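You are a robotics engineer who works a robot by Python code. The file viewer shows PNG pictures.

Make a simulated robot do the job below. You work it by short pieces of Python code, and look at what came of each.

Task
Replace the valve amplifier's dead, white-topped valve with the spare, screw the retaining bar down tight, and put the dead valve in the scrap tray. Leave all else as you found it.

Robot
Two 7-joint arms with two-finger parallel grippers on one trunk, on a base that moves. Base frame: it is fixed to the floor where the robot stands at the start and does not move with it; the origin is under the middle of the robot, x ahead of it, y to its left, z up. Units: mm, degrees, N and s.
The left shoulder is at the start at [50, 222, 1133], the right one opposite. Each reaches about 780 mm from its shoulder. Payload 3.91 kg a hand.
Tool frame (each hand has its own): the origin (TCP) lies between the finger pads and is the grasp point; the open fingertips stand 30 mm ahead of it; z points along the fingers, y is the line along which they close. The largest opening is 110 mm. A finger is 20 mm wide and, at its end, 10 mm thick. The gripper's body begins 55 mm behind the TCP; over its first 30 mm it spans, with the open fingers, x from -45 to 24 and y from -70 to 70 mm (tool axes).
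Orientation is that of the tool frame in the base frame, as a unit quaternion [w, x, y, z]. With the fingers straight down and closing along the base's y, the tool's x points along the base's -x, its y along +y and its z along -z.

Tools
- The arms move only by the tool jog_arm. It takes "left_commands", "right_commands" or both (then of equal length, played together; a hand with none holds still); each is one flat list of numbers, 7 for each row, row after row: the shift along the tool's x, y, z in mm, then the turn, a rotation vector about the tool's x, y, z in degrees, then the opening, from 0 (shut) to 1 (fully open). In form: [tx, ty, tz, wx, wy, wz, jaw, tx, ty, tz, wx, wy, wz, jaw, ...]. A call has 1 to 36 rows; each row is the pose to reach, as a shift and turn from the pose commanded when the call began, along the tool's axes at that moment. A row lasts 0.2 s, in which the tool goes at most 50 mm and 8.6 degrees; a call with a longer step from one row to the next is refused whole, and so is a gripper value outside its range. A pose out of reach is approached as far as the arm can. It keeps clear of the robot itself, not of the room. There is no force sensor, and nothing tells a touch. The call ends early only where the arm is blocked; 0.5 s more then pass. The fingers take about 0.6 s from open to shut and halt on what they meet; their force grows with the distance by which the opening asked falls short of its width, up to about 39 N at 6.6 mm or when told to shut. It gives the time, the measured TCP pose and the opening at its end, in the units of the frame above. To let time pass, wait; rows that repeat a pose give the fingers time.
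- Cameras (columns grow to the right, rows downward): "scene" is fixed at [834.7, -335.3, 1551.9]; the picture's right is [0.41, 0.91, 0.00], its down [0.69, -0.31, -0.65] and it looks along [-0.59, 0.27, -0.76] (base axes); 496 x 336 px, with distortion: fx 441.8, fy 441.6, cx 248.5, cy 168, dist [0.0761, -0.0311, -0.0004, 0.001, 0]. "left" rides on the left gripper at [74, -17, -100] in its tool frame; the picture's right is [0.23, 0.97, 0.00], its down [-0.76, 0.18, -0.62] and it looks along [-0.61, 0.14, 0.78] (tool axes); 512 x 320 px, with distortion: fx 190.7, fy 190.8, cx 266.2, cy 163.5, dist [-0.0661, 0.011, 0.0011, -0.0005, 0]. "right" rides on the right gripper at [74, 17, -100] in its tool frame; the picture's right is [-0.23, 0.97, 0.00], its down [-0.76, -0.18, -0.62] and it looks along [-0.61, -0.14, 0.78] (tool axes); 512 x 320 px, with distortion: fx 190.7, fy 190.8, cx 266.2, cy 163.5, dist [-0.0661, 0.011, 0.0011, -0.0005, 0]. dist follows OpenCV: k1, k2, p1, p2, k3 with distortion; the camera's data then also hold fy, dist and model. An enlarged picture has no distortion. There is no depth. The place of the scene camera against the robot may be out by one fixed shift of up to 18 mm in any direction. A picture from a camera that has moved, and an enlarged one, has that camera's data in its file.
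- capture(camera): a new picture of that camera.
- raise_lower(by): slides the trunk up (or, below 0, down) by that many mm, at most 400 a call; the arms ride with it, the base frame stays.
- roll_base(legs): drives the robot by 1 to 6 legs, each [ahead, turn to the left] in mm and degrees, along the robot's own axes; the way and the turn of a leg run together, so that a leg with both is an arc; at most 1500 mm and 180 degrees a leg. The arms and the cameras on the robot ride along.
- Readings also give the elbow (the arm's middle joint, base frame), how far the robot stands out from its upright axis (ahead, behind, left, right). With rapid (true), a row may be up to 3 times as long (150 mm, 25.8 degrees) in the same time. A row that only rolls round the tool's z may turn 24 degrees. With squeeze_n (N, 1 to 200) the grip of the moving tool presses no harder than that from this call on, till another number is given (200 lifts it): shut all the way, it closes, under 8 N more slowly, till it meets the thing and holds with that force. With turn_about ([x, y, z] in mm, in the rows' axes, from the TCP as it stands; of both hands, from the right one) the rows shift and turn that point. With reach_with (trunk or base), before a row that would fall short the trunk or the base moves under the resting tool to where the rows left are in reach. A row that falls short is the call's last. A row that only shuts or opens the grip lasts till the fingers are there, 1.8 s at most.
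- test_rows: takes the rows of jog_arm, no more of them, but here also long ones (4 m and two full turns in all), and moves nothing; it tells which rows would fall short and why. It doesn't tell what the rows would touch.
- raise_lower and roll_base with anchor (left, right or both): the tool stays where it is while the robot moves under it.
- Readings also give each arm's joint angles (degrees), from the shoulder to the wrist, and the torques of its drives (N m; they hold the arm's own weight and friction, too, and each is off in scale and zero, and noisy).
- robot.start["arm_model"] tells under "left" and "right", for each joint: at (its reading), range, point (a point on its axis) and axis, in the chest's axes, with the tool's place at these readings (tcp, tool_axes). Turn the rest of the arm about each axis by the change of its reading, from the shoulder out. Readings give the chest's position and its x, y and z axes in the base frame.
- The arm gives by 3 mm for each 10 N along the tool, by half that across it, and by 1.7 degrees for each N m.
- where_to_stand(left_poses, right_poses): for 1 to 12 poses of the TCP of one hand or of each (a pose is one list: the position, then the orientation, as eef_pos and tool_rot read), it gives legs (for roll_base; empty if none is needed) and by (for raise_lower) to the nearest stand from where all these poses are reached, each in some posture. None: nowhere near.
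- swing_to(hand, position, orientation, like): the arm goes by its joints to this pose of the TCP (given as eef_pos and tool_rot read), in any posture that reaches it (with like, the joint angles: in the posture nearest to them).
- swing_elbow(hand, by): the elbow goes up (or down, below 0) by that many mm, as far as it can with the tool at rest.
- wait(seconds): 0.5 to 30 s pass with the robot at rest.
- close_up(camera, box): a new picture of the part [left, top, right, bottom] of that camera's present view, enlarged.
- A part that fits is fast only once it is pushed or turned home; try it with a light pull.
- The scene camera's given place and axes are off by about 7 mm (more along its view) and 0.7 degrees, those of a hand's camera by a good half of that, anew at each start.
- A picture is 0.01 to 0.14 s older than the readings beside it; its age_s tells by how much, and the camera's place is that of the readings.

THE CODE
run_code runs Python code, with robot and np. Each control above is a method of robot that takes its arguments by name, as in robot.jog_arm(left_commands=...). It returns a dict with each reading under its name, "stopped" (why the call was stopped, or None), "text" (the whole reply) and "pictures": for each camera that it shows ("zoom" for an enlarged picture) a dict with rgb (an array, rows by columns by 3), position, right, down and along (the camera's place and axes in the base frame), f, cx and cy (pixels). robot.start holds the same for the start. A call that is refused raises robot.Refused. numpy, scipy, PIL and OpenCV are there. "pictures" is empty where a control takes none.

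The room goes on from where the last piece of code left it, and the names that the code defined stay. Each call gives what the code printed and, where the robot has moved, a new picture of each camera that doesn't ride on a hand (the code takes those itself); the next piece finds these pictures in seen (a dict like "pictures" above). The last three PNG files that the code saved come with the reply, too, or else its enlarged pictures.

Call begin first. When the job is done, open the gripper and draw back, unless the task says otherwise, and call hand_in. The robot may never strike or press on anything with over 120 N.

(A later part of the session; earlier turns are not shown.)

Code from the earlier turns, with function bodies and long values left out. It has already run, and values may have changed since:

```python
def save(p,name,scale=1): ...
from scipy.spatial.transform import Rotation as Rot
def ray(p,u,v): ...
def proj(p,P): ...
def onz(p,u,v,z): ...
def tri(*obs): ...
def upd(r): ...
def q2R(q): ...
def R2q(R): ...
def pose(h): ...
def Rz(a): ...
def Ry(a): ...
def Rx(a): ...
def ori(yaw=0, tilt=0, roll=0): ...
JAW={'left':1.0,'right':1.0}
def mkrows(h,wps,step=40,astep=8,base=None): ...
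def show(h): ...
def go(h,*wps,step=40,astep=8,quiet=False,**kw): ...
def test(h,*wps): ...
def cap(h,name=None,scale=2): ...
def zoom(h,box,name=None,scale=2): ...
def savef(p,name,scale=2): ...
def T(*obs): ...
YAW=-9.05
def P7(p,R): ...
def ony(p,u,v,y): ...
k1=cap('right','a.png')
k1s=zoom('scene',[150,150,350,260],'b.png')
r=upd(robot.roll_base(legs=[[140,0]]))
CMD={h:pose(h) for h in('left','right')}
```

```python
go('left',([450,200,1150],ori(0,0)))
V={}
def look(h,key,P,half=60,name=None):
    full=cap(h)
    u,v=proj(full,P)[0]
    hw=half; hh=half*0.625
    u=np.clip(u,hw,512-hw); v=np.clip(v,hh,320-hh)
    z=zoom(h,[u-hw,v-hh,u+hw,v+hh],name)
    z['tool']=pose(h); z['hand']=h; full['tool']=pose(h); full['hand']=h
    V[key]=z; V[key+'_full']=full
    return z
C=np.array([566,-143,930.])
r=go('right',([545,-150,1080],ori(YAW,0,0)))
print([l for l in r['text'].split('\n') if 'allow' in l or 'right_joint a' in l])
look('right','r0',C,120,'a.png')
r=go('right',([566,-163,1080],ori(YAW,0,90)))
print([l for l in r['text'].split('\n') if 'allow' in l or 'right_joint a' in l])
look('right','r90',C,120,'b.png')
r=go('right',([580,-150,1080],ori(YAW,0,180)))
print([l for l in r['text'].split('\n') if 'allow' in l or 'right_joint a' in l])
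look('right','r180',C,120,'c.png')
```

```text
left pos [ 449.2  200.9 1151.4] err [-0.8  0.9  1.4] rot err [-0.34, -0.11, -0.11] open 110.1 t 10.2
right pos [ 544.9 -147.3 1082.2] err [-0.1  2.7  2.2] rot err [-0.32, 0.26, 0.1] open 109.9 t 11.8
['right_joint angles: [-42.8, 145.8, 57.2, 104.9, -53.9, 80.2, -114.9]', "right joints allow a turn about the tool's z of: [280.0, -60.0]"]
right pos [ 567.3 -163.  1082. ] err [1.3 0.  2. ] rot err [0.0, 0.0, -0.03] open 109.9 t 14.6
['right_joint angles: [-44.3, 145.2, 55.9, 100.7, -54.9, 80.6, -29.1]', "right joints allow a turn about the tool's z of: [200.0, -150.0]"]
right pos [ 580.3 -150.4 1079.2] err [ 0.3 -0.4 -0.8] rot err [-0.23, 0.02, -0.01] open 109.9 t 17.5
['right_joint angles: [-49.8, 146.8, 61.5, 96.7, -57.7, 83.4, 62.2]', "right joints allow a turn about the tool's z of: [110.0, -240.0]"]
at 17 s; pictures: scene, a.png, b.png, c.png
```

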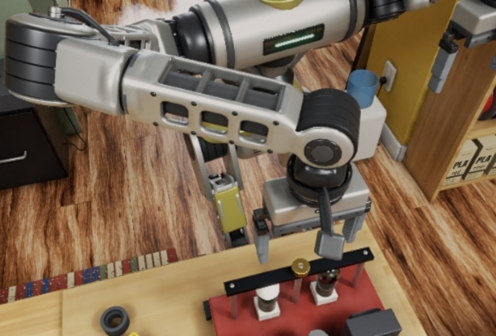

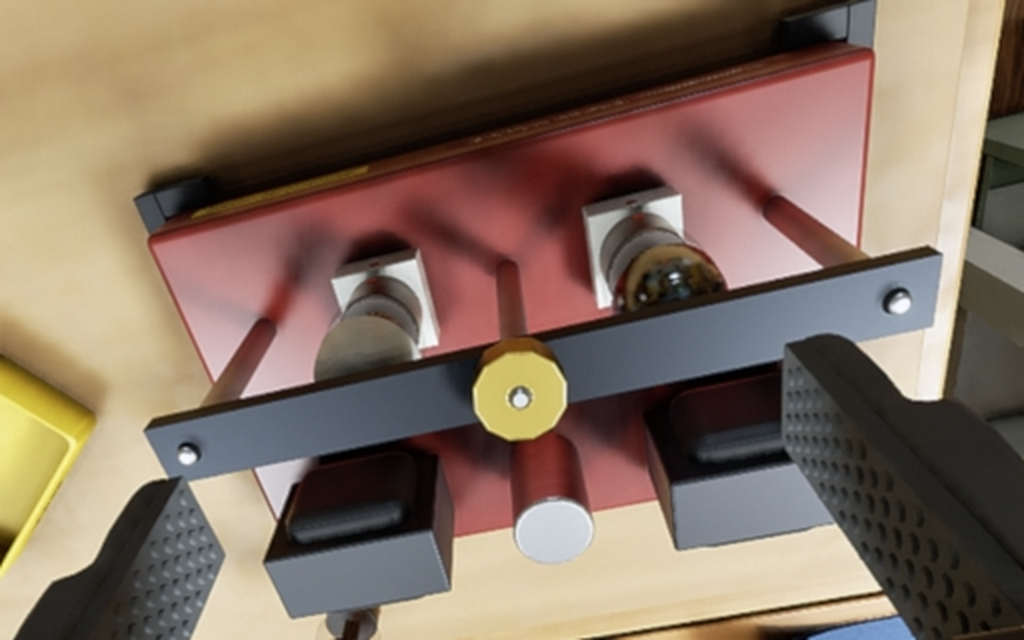

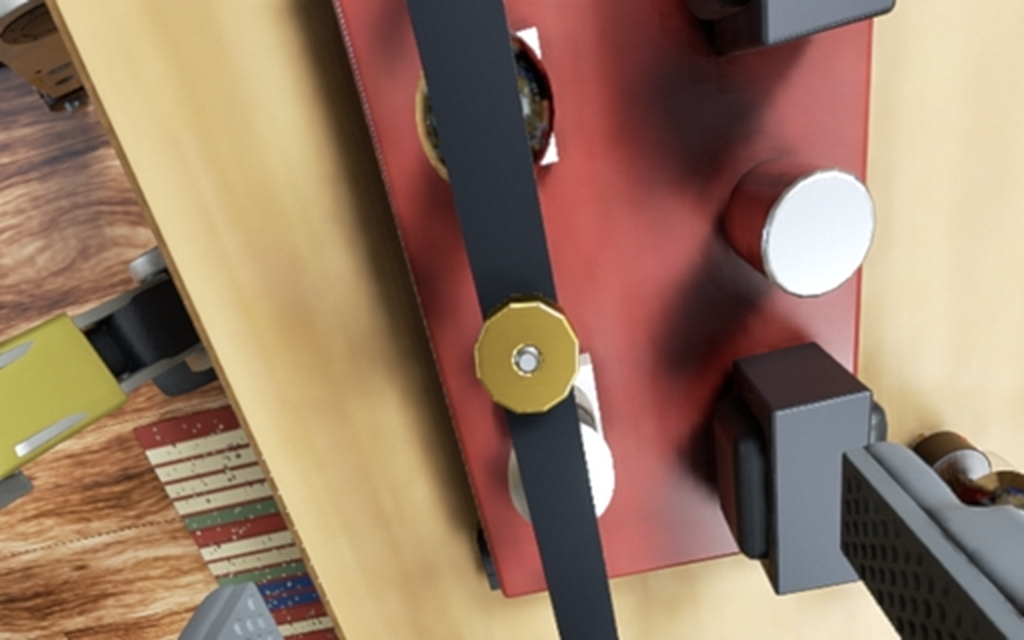

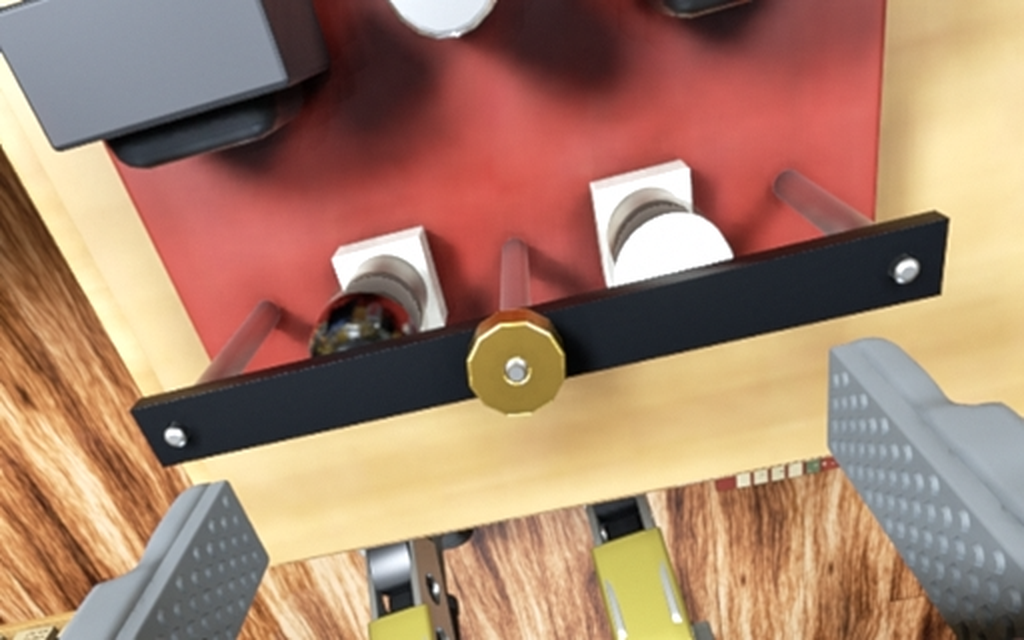

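```python
r=go('right',([566,-143,1080],ori(YAW,0,270)))
look('right','r270',C,120,'a.png')
r=go('right',([545,-170,1080],ori(YAW,0,0)),astep=8)
r=go('right',([470,-170,1010],ori(YAW,35,0)))
print([l for l in r['text'].split('\n') if 'allow' in l or 'right_joint a' in l or 'right_elbow' in l])
look('right','rf',[566,-163,920],130,'b.png')
```

```text
right pos [ 566.1 -142.9 1080.5] err [0.1 0.1 0.5] rot err [-0.1, -0.24, 0.13] open 109.9 t 20.3
right pos [ 561.8 -151.2 1080.5] err [16.8 18.8  0.5] rot err [0.26, 0.22, 69.72] open 109.9 t 21.5
!! None clock: 21.5
left_eef_pos: [449.3, 200.5, 1151.4]
left_tool_rot: [0.0, 0.0, 1.0, -0.003]
left_opening: 110.1
left_joint angles: [123.9, 53.9, -84.4, 118.6, -55.2, 107.7, -108.7]
left_joint torques: [8.1, -3.56, 3.41, -3.22, -0.08, -0.13, 0.01]
left_elbow: [350.5, 452.0, 1241.8]
right_eef_pos: [561.8, -151.2, 1080.5]
right_tool_rot: [-0.002, -0.505, 0.863, 0.002]
right_opening: 109.9
right_joint angles: [-43.9, 146.8, 55.8, 101.4, -53.7, 79.7, 172.5]
right_joint torques: [11.06, 2.07, 4.55, -3.74, 0.04, 0.17, -0.1]
right_elbow: [376.8, -373.8, 1311.0]
right hand out of reach, approached as far as the arm can: row 4 (row 4: joint 2, 7 at its end (1 is at the shoulder); short by 2.0 mm and 10.0 degrees)
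right joints allow a turn about the tool's z of: [0.0, -350.0]
trunk travel left (down, up): [-374.0, 108.0]
robot x, y, heading: [137.7, -3.0, 0.0]
stands out: [487.0, 293.0, 512.0, 443.0]
chest position: [141.1, 0.8, 1132.1]
chest axes: [[1.0, 0.0024, 0.0], [-0.0024, 1.0, 0.0], [0.0, 0.0, 1.0]]
right pos [ 560.5 -152.2 1079.6] err [90.5 17.8 69.6] rot err [-15.44, 32.77, 66.94] open 109.9 t 22.1
!! None clock: 22.1
left_eef_pos: [449.3, 200.5, 1151.5]
left_tool_rot: [0.0, 0.0, 1.0, -0.003]
left_opening: 110.1
left_joint angles: [124.1, 53.8, -84.3, 118.4, -55.0, 107.9, -108.7]
left_joint torques: [8.06, -4.17, 3.39, -3.16, -0.15, -0.17, 0.03]
left_elbow: [346.8, 451.4, 1241.8]
right_eef_pos: [560.5, -152.2, 1079.6]
right_tool_rot: [0.006, -0.5, 0.866, 0.005]
right_opening: 109.9
right_joint angles: [-42.4, 146.5, 54.2, 102.3, -53.0, 78.1, 172.7]
right_joint torques: [10.83, 1.29, 4.65, -3.85, 0.09, -0.03, -0.03]
right_elbow: [377.1, -369.4, 1311.9]
right hand out of reach, approached as far as the arm can: row 1 (row 1: joint 2, 7 at its end (1 is at the shoulder); short by 10.0 mm and 7.0 degrees)
right joints allow a turn about the tool's z of: [0.0, -350.0]
trunk travel left (down, up): [-374.0, 108.0]
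robot x, y, heading: [137.7, -3.0, 0.0]
stands out: [485.0, 293.0, 512.0, 445.0]
chest position: [140.8, 0.3, 1130.9]
chest axes: [[1.0, 0.0024, -0.0001], [-0.0024, 1.0, 0.0001], [0.0001, -0.0001, 1.0]]
['right_joint angles: [-42.4, 146.5, 54.2, 102.3, -53.0, 78.1, 172.7]', 'right_elbow: [377.1, -369.4, 1311.9]', "right joints allow a turn about the tool's z of: [0.0, -350.0]"]
at 22 s; pictures: scene, a.png, b.png
```

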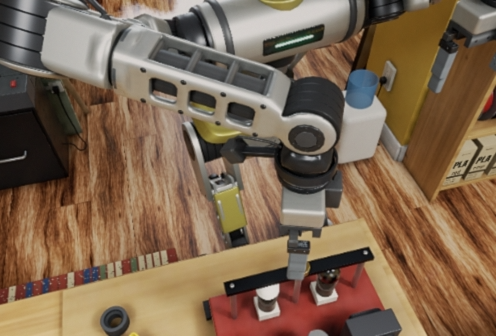

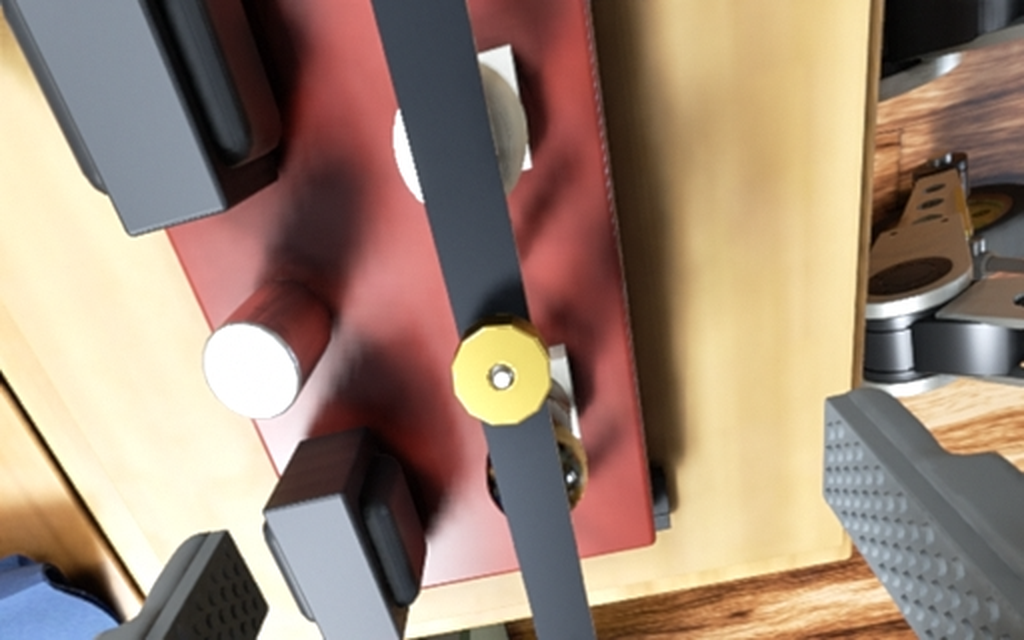

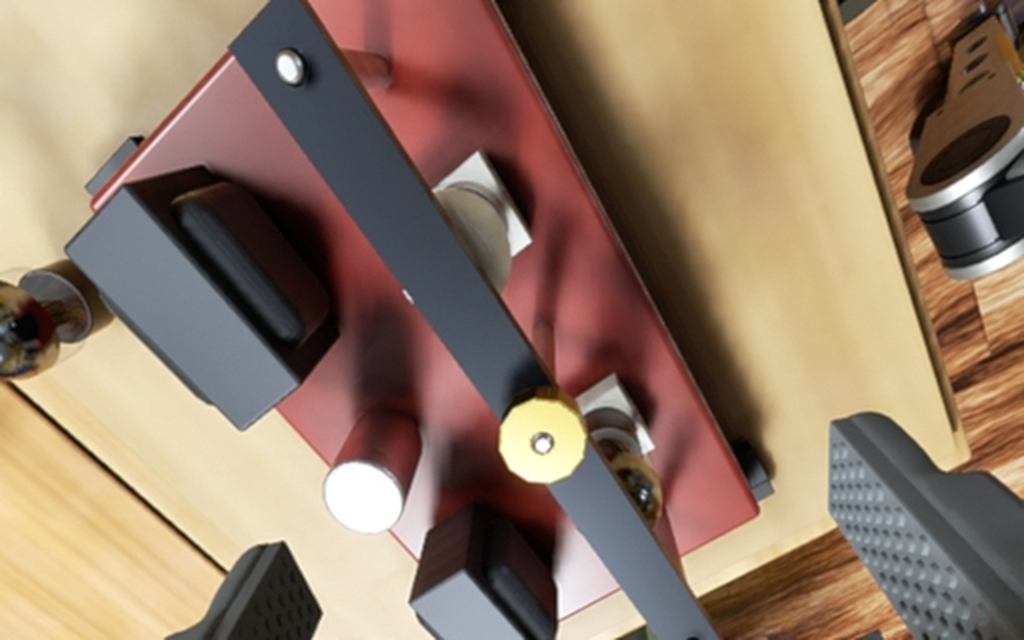

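```python
def info(r,h):
    print([l for l in r['text'].split('\n') if (h+' joints allow') in l or (h+'_joint a') in l or (h+'_elbow') in l or 'trunk' in l])
V['r290']=V['rf']; V['r290_full']=V['rf_full']
r=go('right',([560,-170,1090],ori(YAW,0,180)),([545,-170,1090],ori(YAW,0,90)))
r=go('right',([520,-170,1090],ori(YAW,0,0)))
r=upd(robot.swing_elbow(hand='right',by=-80)); info(r,'right'); show('right')
```

```text
right pos [ 544.  -172.2 1089.6] err [-1.  -2.2 -0.4] rot err [-0.42, -0.21, 0.29] open 109.9 t 27.8
right pos [ 519.7 -172.2 1090.3] err [-0.3 -2.2  0.3] rot err [-0.36, -0.2, 0.33] open 109.9 t 30.6
['right_joint angles: [-66.5, 133.6, 90.9, 111.5, -68.5, 100.5, -103.6]', 'right_elbow: [392.4, -421.0, 1220.1]', 'trunk travel left (down, up): [-374.0, 108.0]']
right pos [ 519.3 -171.7 1090.5] err [-0.7 -1.7  0.5] rot err [-0.25, -0.21, 0.1] open 109.9 t 31.6
at 32 s; pictures: scene
```

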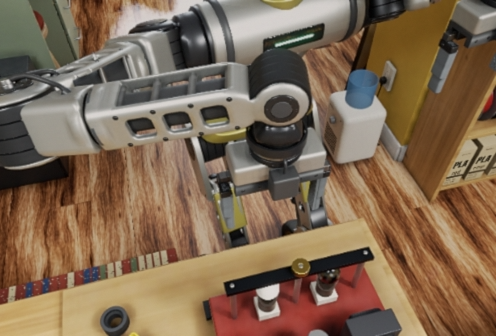

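```python
r=go('right',([450,-330,1160],ori(0,0,0))); info(r,'right')
try:
    r=upd(robot.swing_to(hand='right',position=[470,-330,1160],orientation=[float(x) for x in R2q(ori(0))],like=[120,60,-90,115,-60,105,-120]))
    print(r['text']); CMD['right']=(np.array([470,-330,1160.]),ori(0)); show('right')
except robot.Refused as e: print('refused',e)
```

```text
right pos [ 447.6 -328.1 1160.1] err [-2.4  1.9  0.1] rot err [0.23, -0.11, 0.23] open 109.9 t 33.1
['right_joint angles: [-26.7, 107.9, 63.3, 114.2, -58.5, 113.1, -135.9]', 'right_elbow: [249.7, -500.5, 1223.7]', "right joints allow a turn about the tool's z of: [330.0, -30.0]", 'trunk travel left (down, up): [-374.0, 108.0]']
clock: 39.0
left_eef_pos: [449.3, 200.6, 1151.1]
left_tool_rot: [0.0, 0.0, 1.0, -0.003]
left_opening: 110.1
left_joint angles: [124.5, 54.0, -85.0, 118.6, -55.0, 107.5, -108.9]
left_joint torques: [7.63, -3.17, 3.46, -3.08, -0.08, -0.13, 0.04]
left_elbow: [345.7, 454.2, 1243.3]
right_eef_pos: [470.8, -330.3, 1161.5]
right_tool_rot: [-0.002, 0.001, 1.0, 0.001]
right_opening: 109.9
right_joint angles: [139.0, 70.2, -103.1, 109.5, -61.9, 115.2, -136.0]
right_joint torques: [6.73, -6.13, 4.75, -2.32, 0.06, 0.07, -0.06]
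right_elbow: [272.8, -495.9, 1217.8]
trunk travel left (down, up): [-374.0, 108.0]
robot x, y, heading: [137.7, -3.0, 0.0]
stands out: [378.0, 293.0, 512.0, 561.0]
chest position: [140.6, -0.3, 1131.2]
chest axes: [[1.0, 0.0024, -0.0001], [-0.0024, 1.0, 0.0001], [0.0001, -0.0001, 1.0]]
right pos [ 470.8 -330.3 1161.5] err [ 0.8 -0.3  1.5] rot err [0.11, 0.23, -0.11] open 109.9 t 39.0
at 39 s; pictures: scene
```

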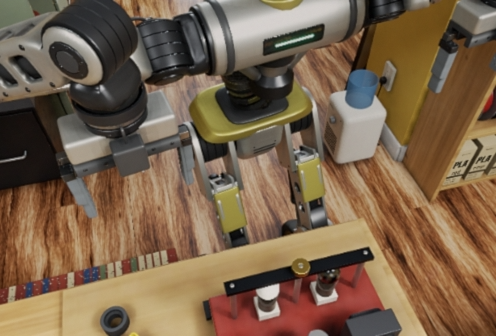

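```python
r=go('right',([480,-190,1080],ori(YAW,10,0)),([480,-175,1000],ori(YAW,30,0))); info(r,'right')
look('right','rf',[566,-163,920],130,'a.png')
r=go('right',([560,-300,1080],ori(YAW,10,0)),([670,-350,1000],ori(30,10,0))); info(r,'right')
look('right','s1',[724,-293,850],80,'b.png')
save(V['s1_full'],'c.png',2)
```

```text
right pos [ 481.2 -177.5 1013.4] err [ 1.2 -2.5 13.4] rot err [0.56, 3.39, -0.02] open 109.9 t 41.2
!! None clock: 41.2
left_eef_pos: [449.3, 200.6, 1151.1]
left_tool_rot: [0.0, 0.0, 1.0, -0.003]
left_opening: 110.1
left_joint angles: [124.5, 54.0, -85.0, 118.6, -55.0, 107.5, -108.9]
left_joint torques: [8.04, -3.51, 3.36, -3.44, -0.03, -0.15, 0.02]
left_elbow: [345.7, 454.2, 1243.3]
right_eef_pos: [481.2, -177.5, 1013.4]
right_tool_rot: [0.229, 0.077, 0.97, -0.018]
right_opening: 109.9
right_joint angles: [125.8, 51.6, -112.5, 143.9, -98.6, 80.6, -79.6]
right_joint torques: [8.19, -2.19, 4.04, -2.3, -0.38, 0.11, -0.11]
right_elbow: [358.0, -443.4, 1240.6]
right hand out of reach, approached as far as the arm can: row 8 (row 8: joint 4 at its end (1 is at the shoulder); short by 14.0 mm and 3.0 degrees)
right joints allow a turn about the tool's z of: [250.0, -90.0]
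trunk travel left (down, up): [-374.0, 108.0]
robot x, y, heading: [137.7, -3.0, 0.0]
stands out: [371.0, 293.0, 512.0, 511.0]
chest position: [140.5, -0.3, 1131.1]
chest axes: [[1.0, 0.0024, 0.0], [-0.0024, 1.0, 0.0], [0.0, 0.0, 1.0]]
['right_joint angles: [125.8, 51.6, -112.5, 143.9, -98.6, 80.6, -79.6]', 'right_elbow: [358.0, -443.4, 1240.6]', "right joints allow a turn about the tool's z of: [250.0, -90.0]", 'trunk travel left (down, up): [-374.0, 108.0]']
right pos [ 644.8 -336.3 1017.7] err [-25.2  13.7  17.7] rot err [-0.08, -0.05, -9.08] open 109.9 t 43.5
!! None clock: 43.5
left_eef_pos: [449.3, 200.5, 1151.1]
left_tool_rot: [0.001, 0.0, 1.0, -0.003]
left_opening: 110.1
left_joint angles: [124.3, 54.2, -85.2, 119.0, -55.3, 107.2, -108.9]
left_joint torques: [7.85, -3.32, 3.35, -3.15, -0.08, -0.12, 0.05]
left_elbow: [345.7, 450.2, 1242.1]
right_eef_pos: [644.8, -336.3, 1017.7]
right_tool_rot: [0.086, -0.181, 0.98, 0.015]
right_opening: 109.9
right_joint angles: [110.3, 59.4, -105.1, 88.7, -81.2, 82.8, -172.4]
right_joint torques: [12.42, -2.37, 5.57, -0.92, -0.06, -0.23, -0.01]
right_elbow: [352.4, -467.2, 1186.7]
right hand out of reach, approached as far as the arm can: row 9 (row 9: joint 7 at its end (1 is at the shoulder); short by 5.0 mm and 1.0 degrees)
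right joints allow a turn about the tool's z of: [350.0, 0.0]
trunk travel left (down, up): [-374.0, 108.0]
robot x, y, heading: [137.7, -3.0, 0.0]
stands out: [541.0, 293.0, 512.0, 533.0]
chest position: [140.9, -1.1, 1134.8]
chest axes: [[1.0, 0.0024, 0.0001], [-0.0024, 1.0, 0.0002], [-0.0001, -0.0002, 1.0]]
['right_joint angles: [110.3, 59.4, -105.1, 88.7, -81.2, 82.8, -172.4]', 'right_elbow: [352.4, -467.2, 1186.7]', "right joints allow a turn about the tool's z of: [350.0, 0.0]", 'trunk travel left (down, up): [-374.0, 108.0]']
at 44 s; pictures: scene, a.png, b.png, c.png
```

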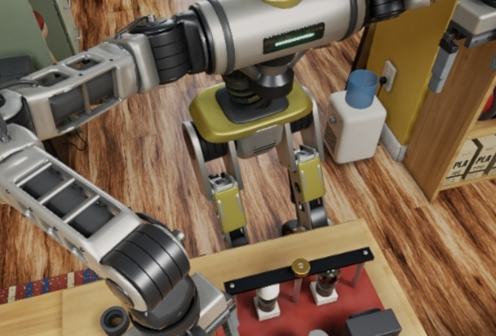

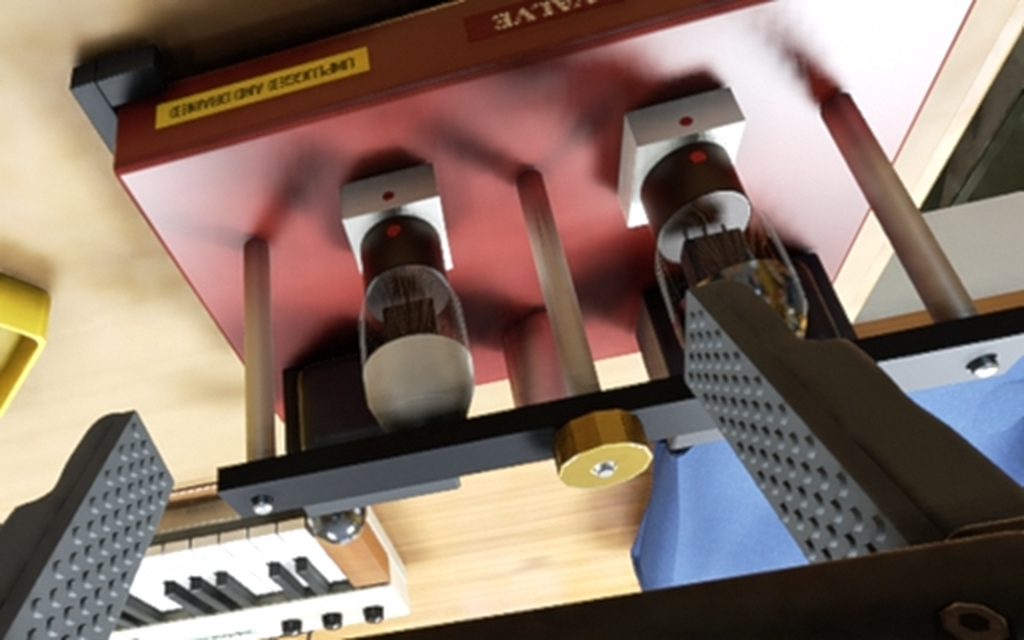

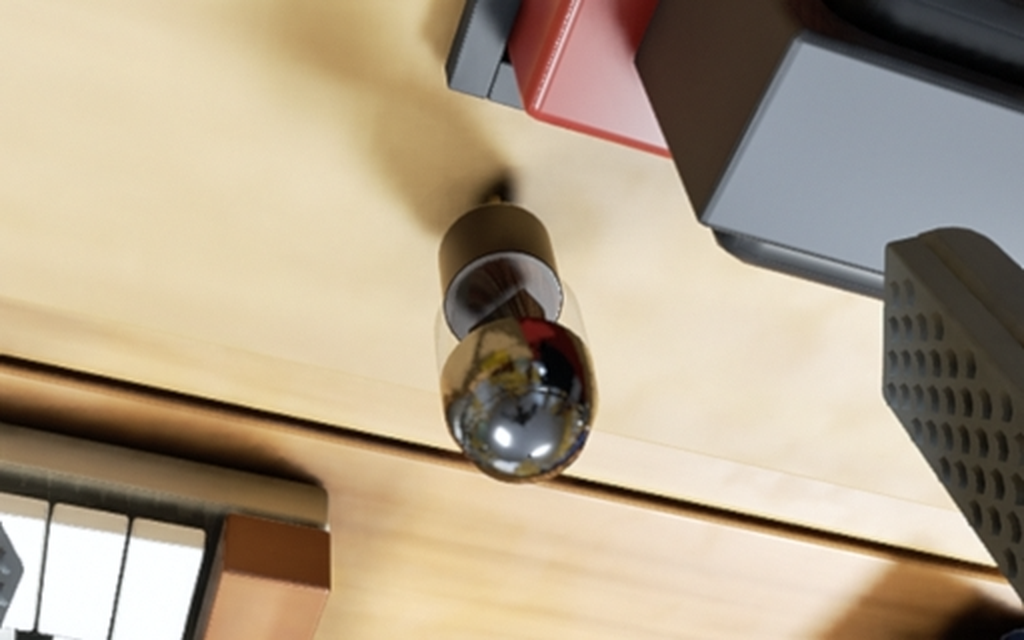

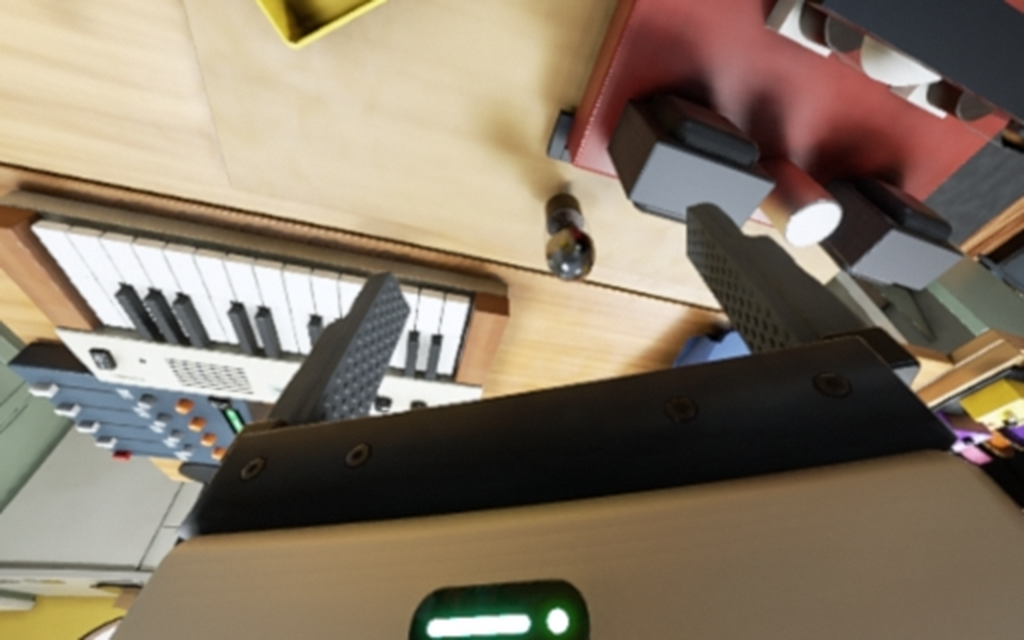

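```python
r=test('right',([700,-310,1010],ori(0,0,45)),([724,-300,1010],ori(0,0,130)))
print({k:v for k,v in r.items() if k not in('text','pictures')})
r=test('right',([900,-310,1010],ori(0,0,45)))
print({k:v for k,v in r.items() if k not in('text','pictures')})
```

```text
every row is in reach
{'stopped': None, 'every row is in reach': ''}
right hand would fall short: row 2, 3 (row 2: joint 7 at its end (1 is at the shoulder); short by 34.0 mm and 8.0 degrees; no clear posture reaches the last pose from here; it does with the base 200.0 mm ahead and 0.0 to the left; with reach_with the robot looks for a place from which the rows are in reach)
{'stopped': None, 'right hand would fall short': 'row 2, 3 (row 2: joint 7 at its end (1 is at the shoulder); short by 34.0 mm and 8.0 degrees; no clear posture reaches the last pose from here; it does with the base 200.0 mm ahead and 0.0 to the left; with reach_with the robot looks for a place from which the rows are in reach)'}
at 44 s; pictures: scene
```

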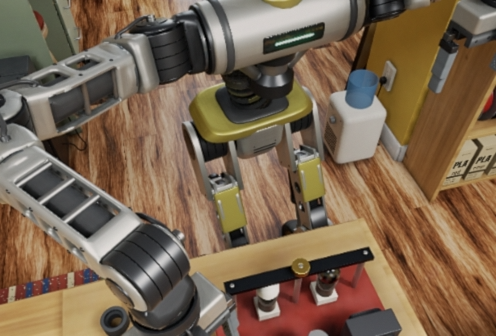

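```python
class Short(Exception): pass
def go(h,*wps,step=40,astep=8,quiet=False,check=True,**kw):
    rows,end,j=mkrows(h,wps,step,astep)
    assert len(rows)<=36,len(rows)
    flat=[float(x) for x in np.ravel(rows)]
    if check:
        t=robot.test_rows(**{h+'_commands':flat})
        if 'every row is in reach' not in t['text']: raise Short(t['text'])
    r=upd(robot.jog_arm(**{h+'_commands':flat},**kw))
    JAW[h]=j; CMD[h]=end
    if not quiet: show(h)
    if r['stopped'] or 'out of reach' in r['text'] or np.linalg.norm(pose(h)[0]-end[0])>8:
        print('!!',r['stopped'],r['text']); CMD[h]=pose(h); raise Short('move ended short')
    return r
r=go('right',([700,-310,1010],ori(0,0,45)),([724,-320,1000],ori(0,0,110))); info(r,'right')
look('right','s2',[724,-293,850],60,'a.png')
r=go('right',([735,-293,1000],ori(0,0,180))); info(r,'right')
look('right','s3',[724,-293,850],60,'b.png')
r=go('right',([724,-320,1000],ori(0,0,260))); info(r,'right')
look('right','s4',[724,-293,850],60,'c.png')
```

```text
right pos [ 724.9 -322.7 1000.8] err [ 0.9 -2.7  0.8] rot err [0.13, -0.19, -0.2] open 109.9 t 47.6
['right_joint angles: [105.2, 34.6, -110.7, 51.1, -72.8, 88.6, -55.7]', 'right_elbow: [440.8, -373.9, 1191.6]', "right joints allow a turn about the tool's z of: [230.0, -110.0]", 'trunk travel left (down, up): [-374.0, 108.0]']
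right pos [ 735.7 -295.2 1001.1] err [ 0.7 -2.2  1.1] rot err [0.11, 0.11, 0.11] open 109.9 t 49.9
['right_joint angles: [106.2, 29.2, -115.2, 47.5, -68.0, 87.4, 14.8]', 'right_elbow: [450.4, -353.0, 1197.4]', "right joints allow a turn about the tool's z of: [160.0, -180.0]", 'trunk travel left (down, up): [-374.0, 108.0]']
right pos [ 723.4 -322.6 1000.6] err [-0.6 -2.6  0.6] rot err [0.18, -0.15, -0.34] open 109.9 t 52.3
['right_joint angles: [110.6, 32.8, -123.7, 51.8, -62.7, 84.0, 92.9]', 'right_elbow: [438.3, -367.4, 1209.0]', "right joints allow a turn about the tool's z of: [80.0, -260.0]", 'trunk travel left (down, up): [-374.0, 108.0]']
at 52 s; pictures: scene, a.png, b.png, c.png
```

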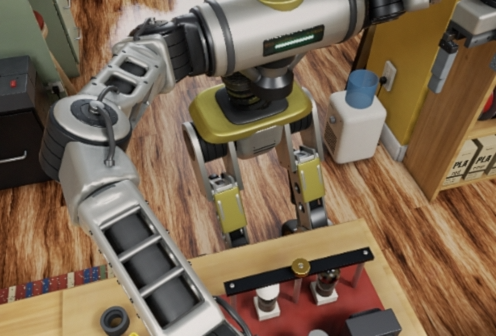

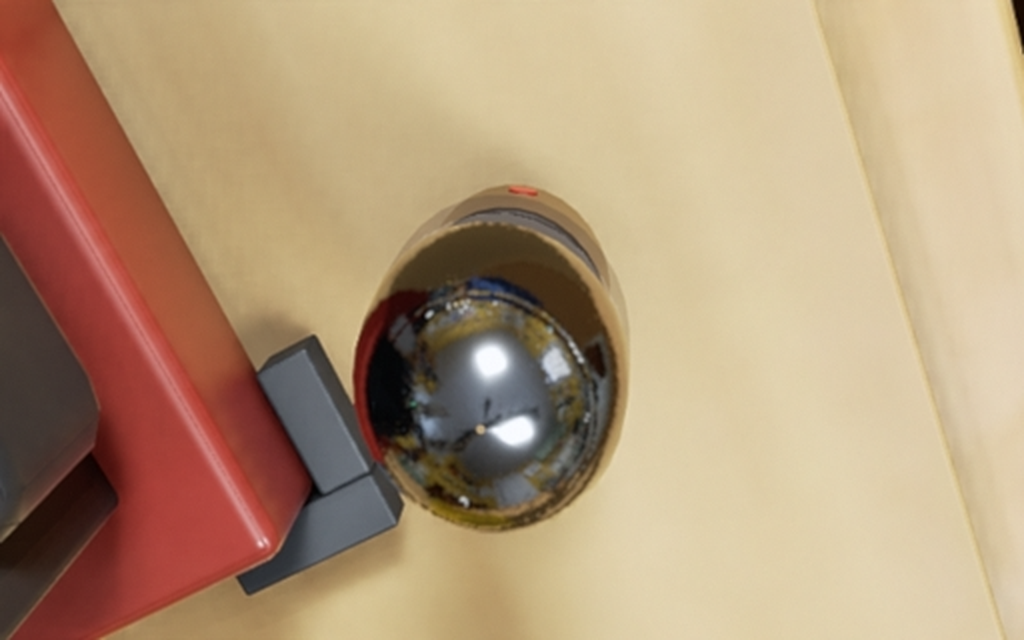

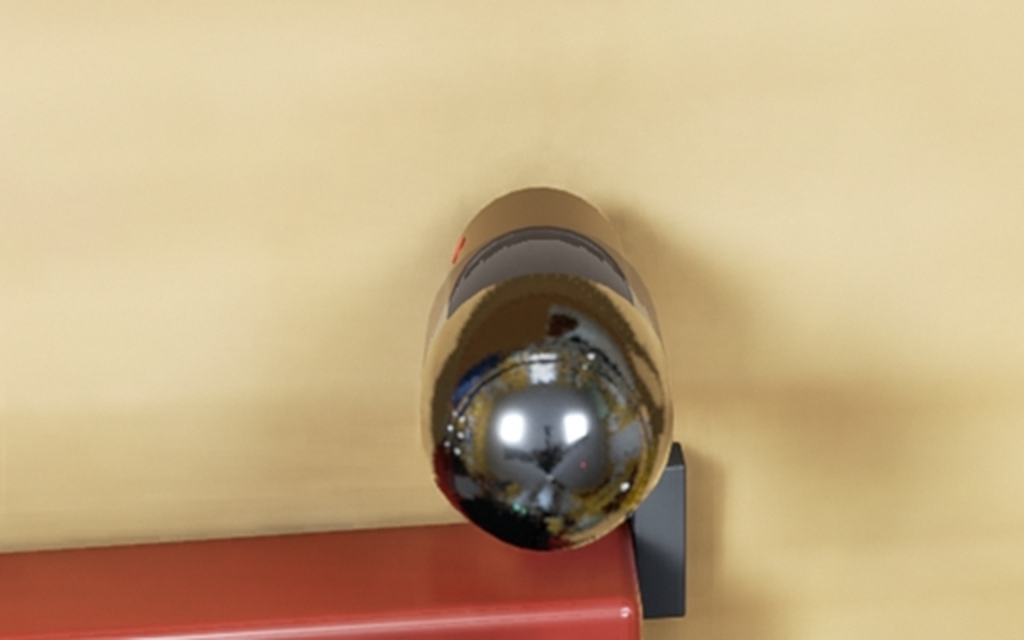

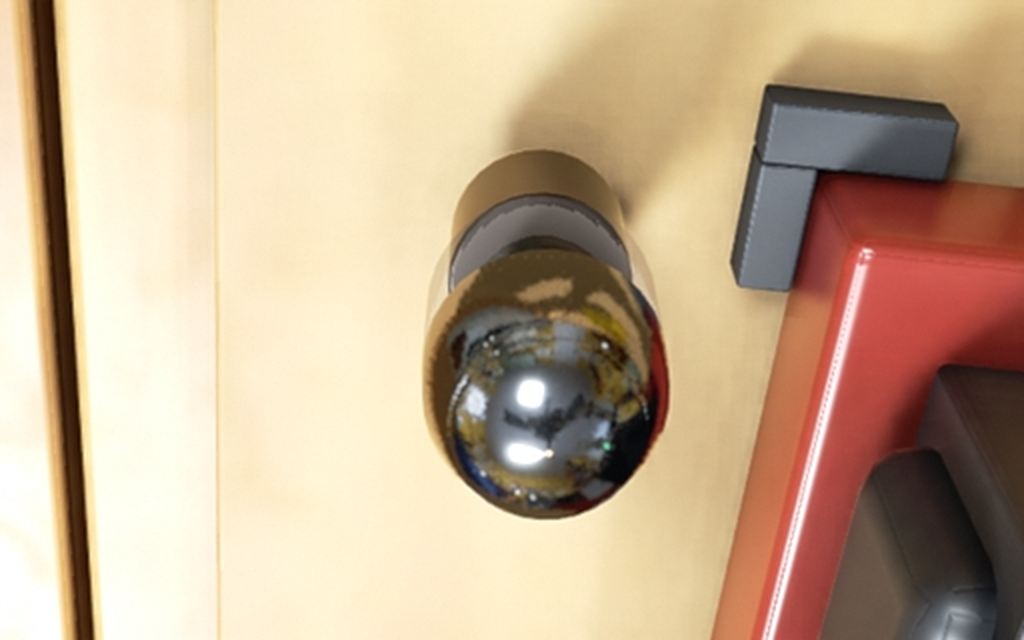

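```python
from scipy.optimize import least_squares
OBS={
'r0':dict(pin1=(187,455),stud=(520,398),pin2=(899,302),bFR=(145,431),bFL=(942,254),bBL=(934,325),s1FR=(332,279),s1FL=(418,259),s2FR=(583,218),s2FL=(682,192),s2BR=(598,308),t1FR=(264,563),t1FL=(434,529),t1BL=(449,591),t1BR=(290,617),t2FR=(671,486),t2BR=(677,550),cap=(553,529)),
'r90':dict(stud=(527,360),t1FL=(775,410),t1BL=(870,391),t1FR=(779,594),t2FR=(765,45),cap=(818,233)),
'r180':dict(stud=(516,370),pin1=(906,269),pin2=(175,436),bBR=(949,219),bFR=(941,293),bBL=(131,411),bFL=(164,466),s2BR=(424,235),t2FR=(288,77)),
'r270':dict(stud=(502,377),t1BL=(130,235),t1FL=(226,209),t2BR=(263,513),t2FR=(343,495),cap=(252,370)),
'r290':dict(stud=(542,442),pin1=(289,66),bBR=(229,48),t1BR=(65,250),t1FR=(125,186),t1BL=(242,430),t1FL=(299,385),t2BR=(410,602),t2FR=(467,570),cap=(364,497)),
'rf':dict(pin1=(262,505),stud=(603,469),pin2=(986,367),bFR=(219,492),bBR=(242,519),s1FR=(343,219),s1FL=(440,195),s2FR=(637,146),s2FL=(746,120),s2BR=(630,227)),
's1':dict(t1FR=(803,38),t1BR=(702,221),chBR=(534,110),ftBR=(449,86)),
's2':dict(chBR=(265,547),ftBR=(397,524),sdot=(523,190)),
's3':dict(chBR=(626,610),ftBR=(686,466),sdot=(459,249)),
's4':dict(chBR=(865,252),ftBR=(767,88)),
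}
def camR(p):
    R=np.stack([p['right'],p['down'],p['along']],1); U,_,Vt=np.linalg.svd(R); return U@Vt
def corr(p,c,n=None):
    R=camR(p); t=np.array(p['position'],float)+R@c[:3]; R2=R@Rot.from_rotvec(np.radians(c[3:6])).as_matrix()
    if n is not None:
        tp=p['tool'][0]; dR=Rot.from_rotvec(np.radians(n[3:])).as_matrix(); t=tp+dR@(t-tp)+n[:3]; R2=dR@R2
    q=dict(p); q['position']=t; q['right'],q['down'],q['along']=R2.T; return q
h2=lambda uv:(np.array(uv,float)+0.5)/2-0.5
CAL={'left':np.zeros(6),'right':np.zeros(6)}
def BA(OBS,sp=0.5,sr=0.12,verbose=True):
    views=list(OBS); names=sorted({n for v in views for n in OBS[v] if sum(n in OBS[w] for w in views)>1})
    X0=[tri(*[(V[v],*h2(OBS[v][n])) for v in views if n in OBS[v]])[0] for n in names]
    def un(x): return {'left':x[:6],'right':x[6:12]},x[12:12+6*len(views)].reshape(-1,6),x[12+6*len(views):].reshape(-1,3)
    def f(x,det=False):
        c,N,X=un(x); res=[];D={}
        for i,v in enumerate(views):
            q=corr(V[v],c[V[v]['hand']],N[i]); ns=[n for n in OBS[v] if n in names]
            if not ns: continue
            e=proj(q,np.array([X[names.index(n)] for n in ns]))-np.array([h2(OBS[v][n]) for n in ns])
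            res+=list(np.ravel(e)/0.7); D[v]=dict(zip(ns,np.round(np.linalg.norm(e,axis=1),1).tolist()))
        if det: return D
        return np.concatenate([res,np.ravel(N/[sp,sp,sp,sr,sr,sr]),x[:12]/([3,3,3,.4,.4,.4]*2)])
    s=least_squares(f,np.concatenate([np.zeros(12+6*len(views)),np.ravel(X0)]),loss='soft_l1',f_scale=2)
    c,N,X=un(s.x); cov=np.linalg.inv(s.jac.T@s.jac)
    if verbose:
        print('cal',{k:np.round(v,2).tolist() for k,v in c.items()},'sd',np.round(np.sqrt(np.diag(cov))[:12],2).tolist())
        D=f(s.x,True)
        for v,n in zip(views,N): print(v,np.round(n,2).tolist(),{k:e for k,e in D.get(v,{}).items() if e>1.2})
        for n,x in zip(names,X): print(n,x)
    return c,dict(zip(views,N)),dict(zip(names,X))
CAL,NV,PT=BA(OBS)
```

```text
cal {'left': [0.0, 0.0, 0.0, 0.0, 0.0, 0.0], 'right': [-1.1, 4.31, 1.41, 0.01, 0.01, -0.03]} sd [3.0, 3.0, 3.0, 0.4, 0.4, 0.4, 0.64, 1.26, 1.59, 0.19, 0.16, 0.16]
r0 [-0.23, -0.33, 0.03, -0.05, 0.05, -0.03] {'s2FR': 1.3}
r90 [0.42, -0.24, 0.46, -0.01, -0.11, 0.12] {}
r180 [0.16, 0.41, -0.24, 0.11, -0.02, -0.0] {'s2BR': 1.8}
r270 [0.53, 0.09, -0.22, 0.01, -0.0, -0.02] {}
r290 [-1.04, -0.01, -0.01, -0.03, 0.08, -0.06] {}
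rf [-0.02, -0.09, -0.02, -0.03, -0.01, -0.02] {}
s1 [-0.27, 0.19, 0.01, 0.0, 0.05, -0.0] {}
s2 [-0.17, -0.71, 0.16, -0.13, 0.01, 0.02] {}
s3 [0.52, 0.13, -0.02, 0.03, -0.12, 0.02] {'ftBR': 1.5}
s4 [-0.09, 0.48, -0.11, 0.12, 0.05, -0.03] {'chBR': 2.1, 'ftBR': 3.3}
bBL [597.  -30.8 969. ]
bBR [ 561.  -260.   968.9]
bFL [578.  -28.  968.7]
bFR [ 542.2 -257.1  968.2]
cap [ 660.  -158.6  914.7]
chBR [ 669.2 -299.8  856.7]
ftBR [ 680.  -315.   824.5]
pin1 [ 553.2 -248.3  970.5]
pin2 [586.  -39.8 970.7]
s1FL [ 548.7 -173.6  873.8]
s1FR [ 542.7 -207.7  874.4]
s2BR [ 591.5 -114.5  875.5]
s2FL [563.  -75.1 875.7]
s2FR [ 558.1 -109.4  874.6]
sdot [ 730.3 -284.   835.7]
stud [ 570.  -144.1  979.6]
t1BL [ 666.9 -209.2  923.9]
t1BR [ 655.3 -281.5  923.4]
t1FL [ 636.6 -204.   921.9]
t1FR [ 624.1 -276.2  923.8]
t2BR [ 683.6 -112.5  922.7]
t2FR [ 651.1 -108.2  924.3]
at 52 s; pictures: none, as the robot has not moved
```

```python
r=go('right',([660,-400,1080],ori(0,0,170)),([560,-450,1100],ori(0,0,90))); info(r,'right')
fr=cap('right'); fr['tool']=pose('right')
p,R=pose('right')
for c in (np.zeros(6),CAL['right']):
    print(proj(corr(fr,c),[p+R@np.array(t) for t in [(10,55,30),(-10,55,30),(10,-55,30),(-10,-55,30)]])*2+0.5)
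r=go('left',([520,0,1120],ori(YAW,0,0)),([545,-140,1080],ori(YAW,0,0))); info(r,'left')
look('left','l0',C,120,'a.png')
r=go('left',([566,-143,1080],ori(YAW,0,90))); info(r,'left')
look('left','l90',C,120,'b.png')
r=go('left',([580,-143,1080],ori(YAW,0,180))); info(r,'left')
look('left','l180',C,120,'c.png')
```

```text
right pos [ 560.  -452.  1101.1] err [ 0.  -2.   1.1] rot err [0.0, 0.0, 0.16] open 109.9 t 57.2
['right_joint angles: [129.3, 70.2, -111.3, 84.0, -78.9, 107.2, -77.0]', 'right_elbow: [288.5, -496.2, 1205.3]', "right joints allow a turn about the tool's z of: [250.0, -90.0]", 'trunk travel left (down, up): [-374.0, 108.0]']
[[675.7 220.7]
 [676.1 267.9]
 [394.7 279.7]
 [415.  318.4]]
[[680.  207.9]
 [680.1 256.4]
 [396.2 268.4]
 [416.5 308.2]]
left pos [ 545.5 -140.1 1079.2] err [ 0.5 -0.1 -0.8] rot err [0.1, -0.24, -0.01] open 110.1 t 59.6
['left_joint angles: [112.0, -14.0, -91.4, 60.8, -68.4, 94.7, -113.8]', 'left_elbow: [453.6, 131.0, 1239.4]', "left joints allow a turn about the tool's z of: [60.0, -230.0]", 'trunk travel left (down, up): [-374.0, 108.0]']
Traceback (most recent call last):
  File "code19", line 9, in <module>
    r=go('left',([566,-143,1080],ori(YAW,0,90))); info(r,'left')
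  File "code17", line 9, in go
    if 'every row is in reach' not in t['text']: raise Short(t['text'])
                                                 ^^^^^^^^^^^^^^^^^^^^^^
Short: left hand would fall short: row 9, 10, 11, 12 (row 9: joint 7 at its end (1 is at the shoulder); short by 2.0 mm and 10.0 degrees; another posture of the arm reaches the last pose; with reach_with the robot looks for a place from which the rows are in reach)
at 60 s; pictures: scene, a.png
```

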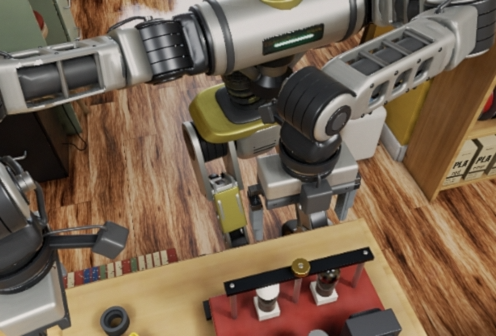

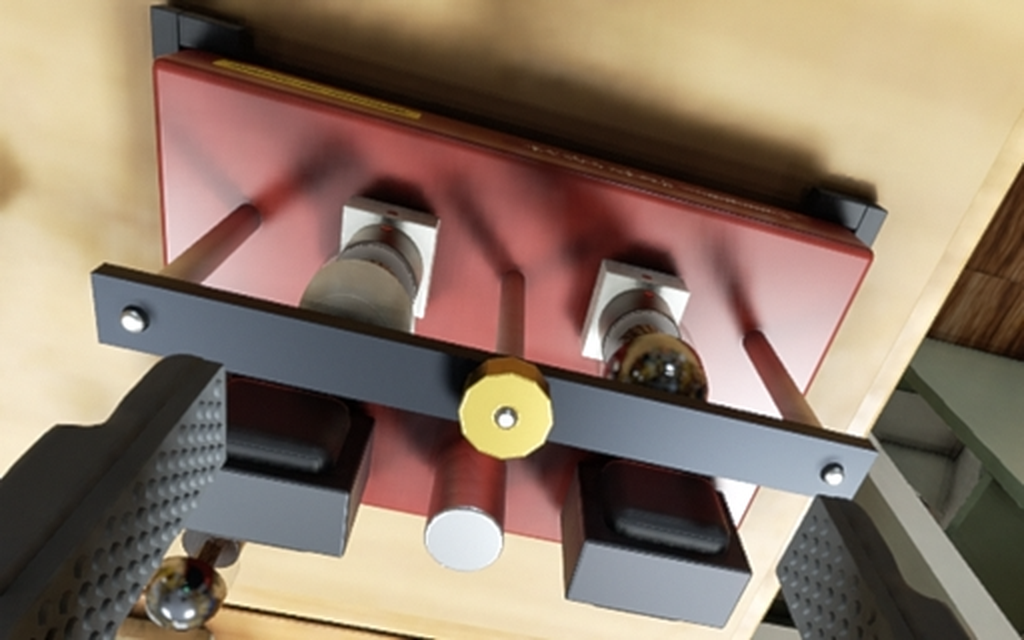

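```python
r=go('left',([566,-143,1080],ori(YAW,0,-90))); info(r,'left')
look('left','l270',C,120,'a.png')
r=go('left',([580,-143,1080],ori(YAW,0,-180))); info(r,'left')
look('left','l180',C,120,'b.png')
r=go('left',([566,-143,1050],ori(YAW,0,-120)),([560,-143,1040],ori(YAW,0,-30))); info(r,'left')
look('left','l330',[570,-144,960],120,'c.png')
```

```text
left pos [ 565.9 -142.5 1081.1] err [-0.1  0.5  1.1] rot err [0.09, 0.07, 0.13] open 110.1 t 62.4
['left_joint angles: [117.3, -17.3, -102.0, 52.5, -57.2, 90.8, -31.8]', 'left_elbow: [443.2, 113.5, 1256.0]', "left joints allow a turn about the tool's z of: [140.0, -130.0]", 'trunk travel left (down, up): [-374.0, 108.0]']
left pos [ 580.7 -142.3 1081.2] err [0.7 0.7 1.2] rot err [0.33, -0.14, 0.22] open 110.1 t 65.1
['left_joint angles: [120.8, -20.3, -111.2, 47.4, -47.7, 88.7, 52.4]', 'left_elbow: [428.8, 101.4, 1265.5]', "left joints allow a turn about the tool's z of: [230.0, -30.0]", 'trunk travel left (down, up): [-374.0, 108.0]']
left pos [ 559.7 -142.4 1040.2] err [-0.3  0.6  0.2] rot err [-0.2, -0.15, -0.08] open 110.1 t 69.5
['left_joint angles: [110.0, -14.8, -97.6, 59.6, -67.1, 88.9, -86.3]', 'left_elbow: [458.1, 129.4, 1225.8]', "left joints allow a turn about the tool's z of: [80.0, -200.0]", 'trunk travel left (down, up): [-374.0, 108.0]']
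at 69 s; pictures: scene, a.png, b.png, c.png
```

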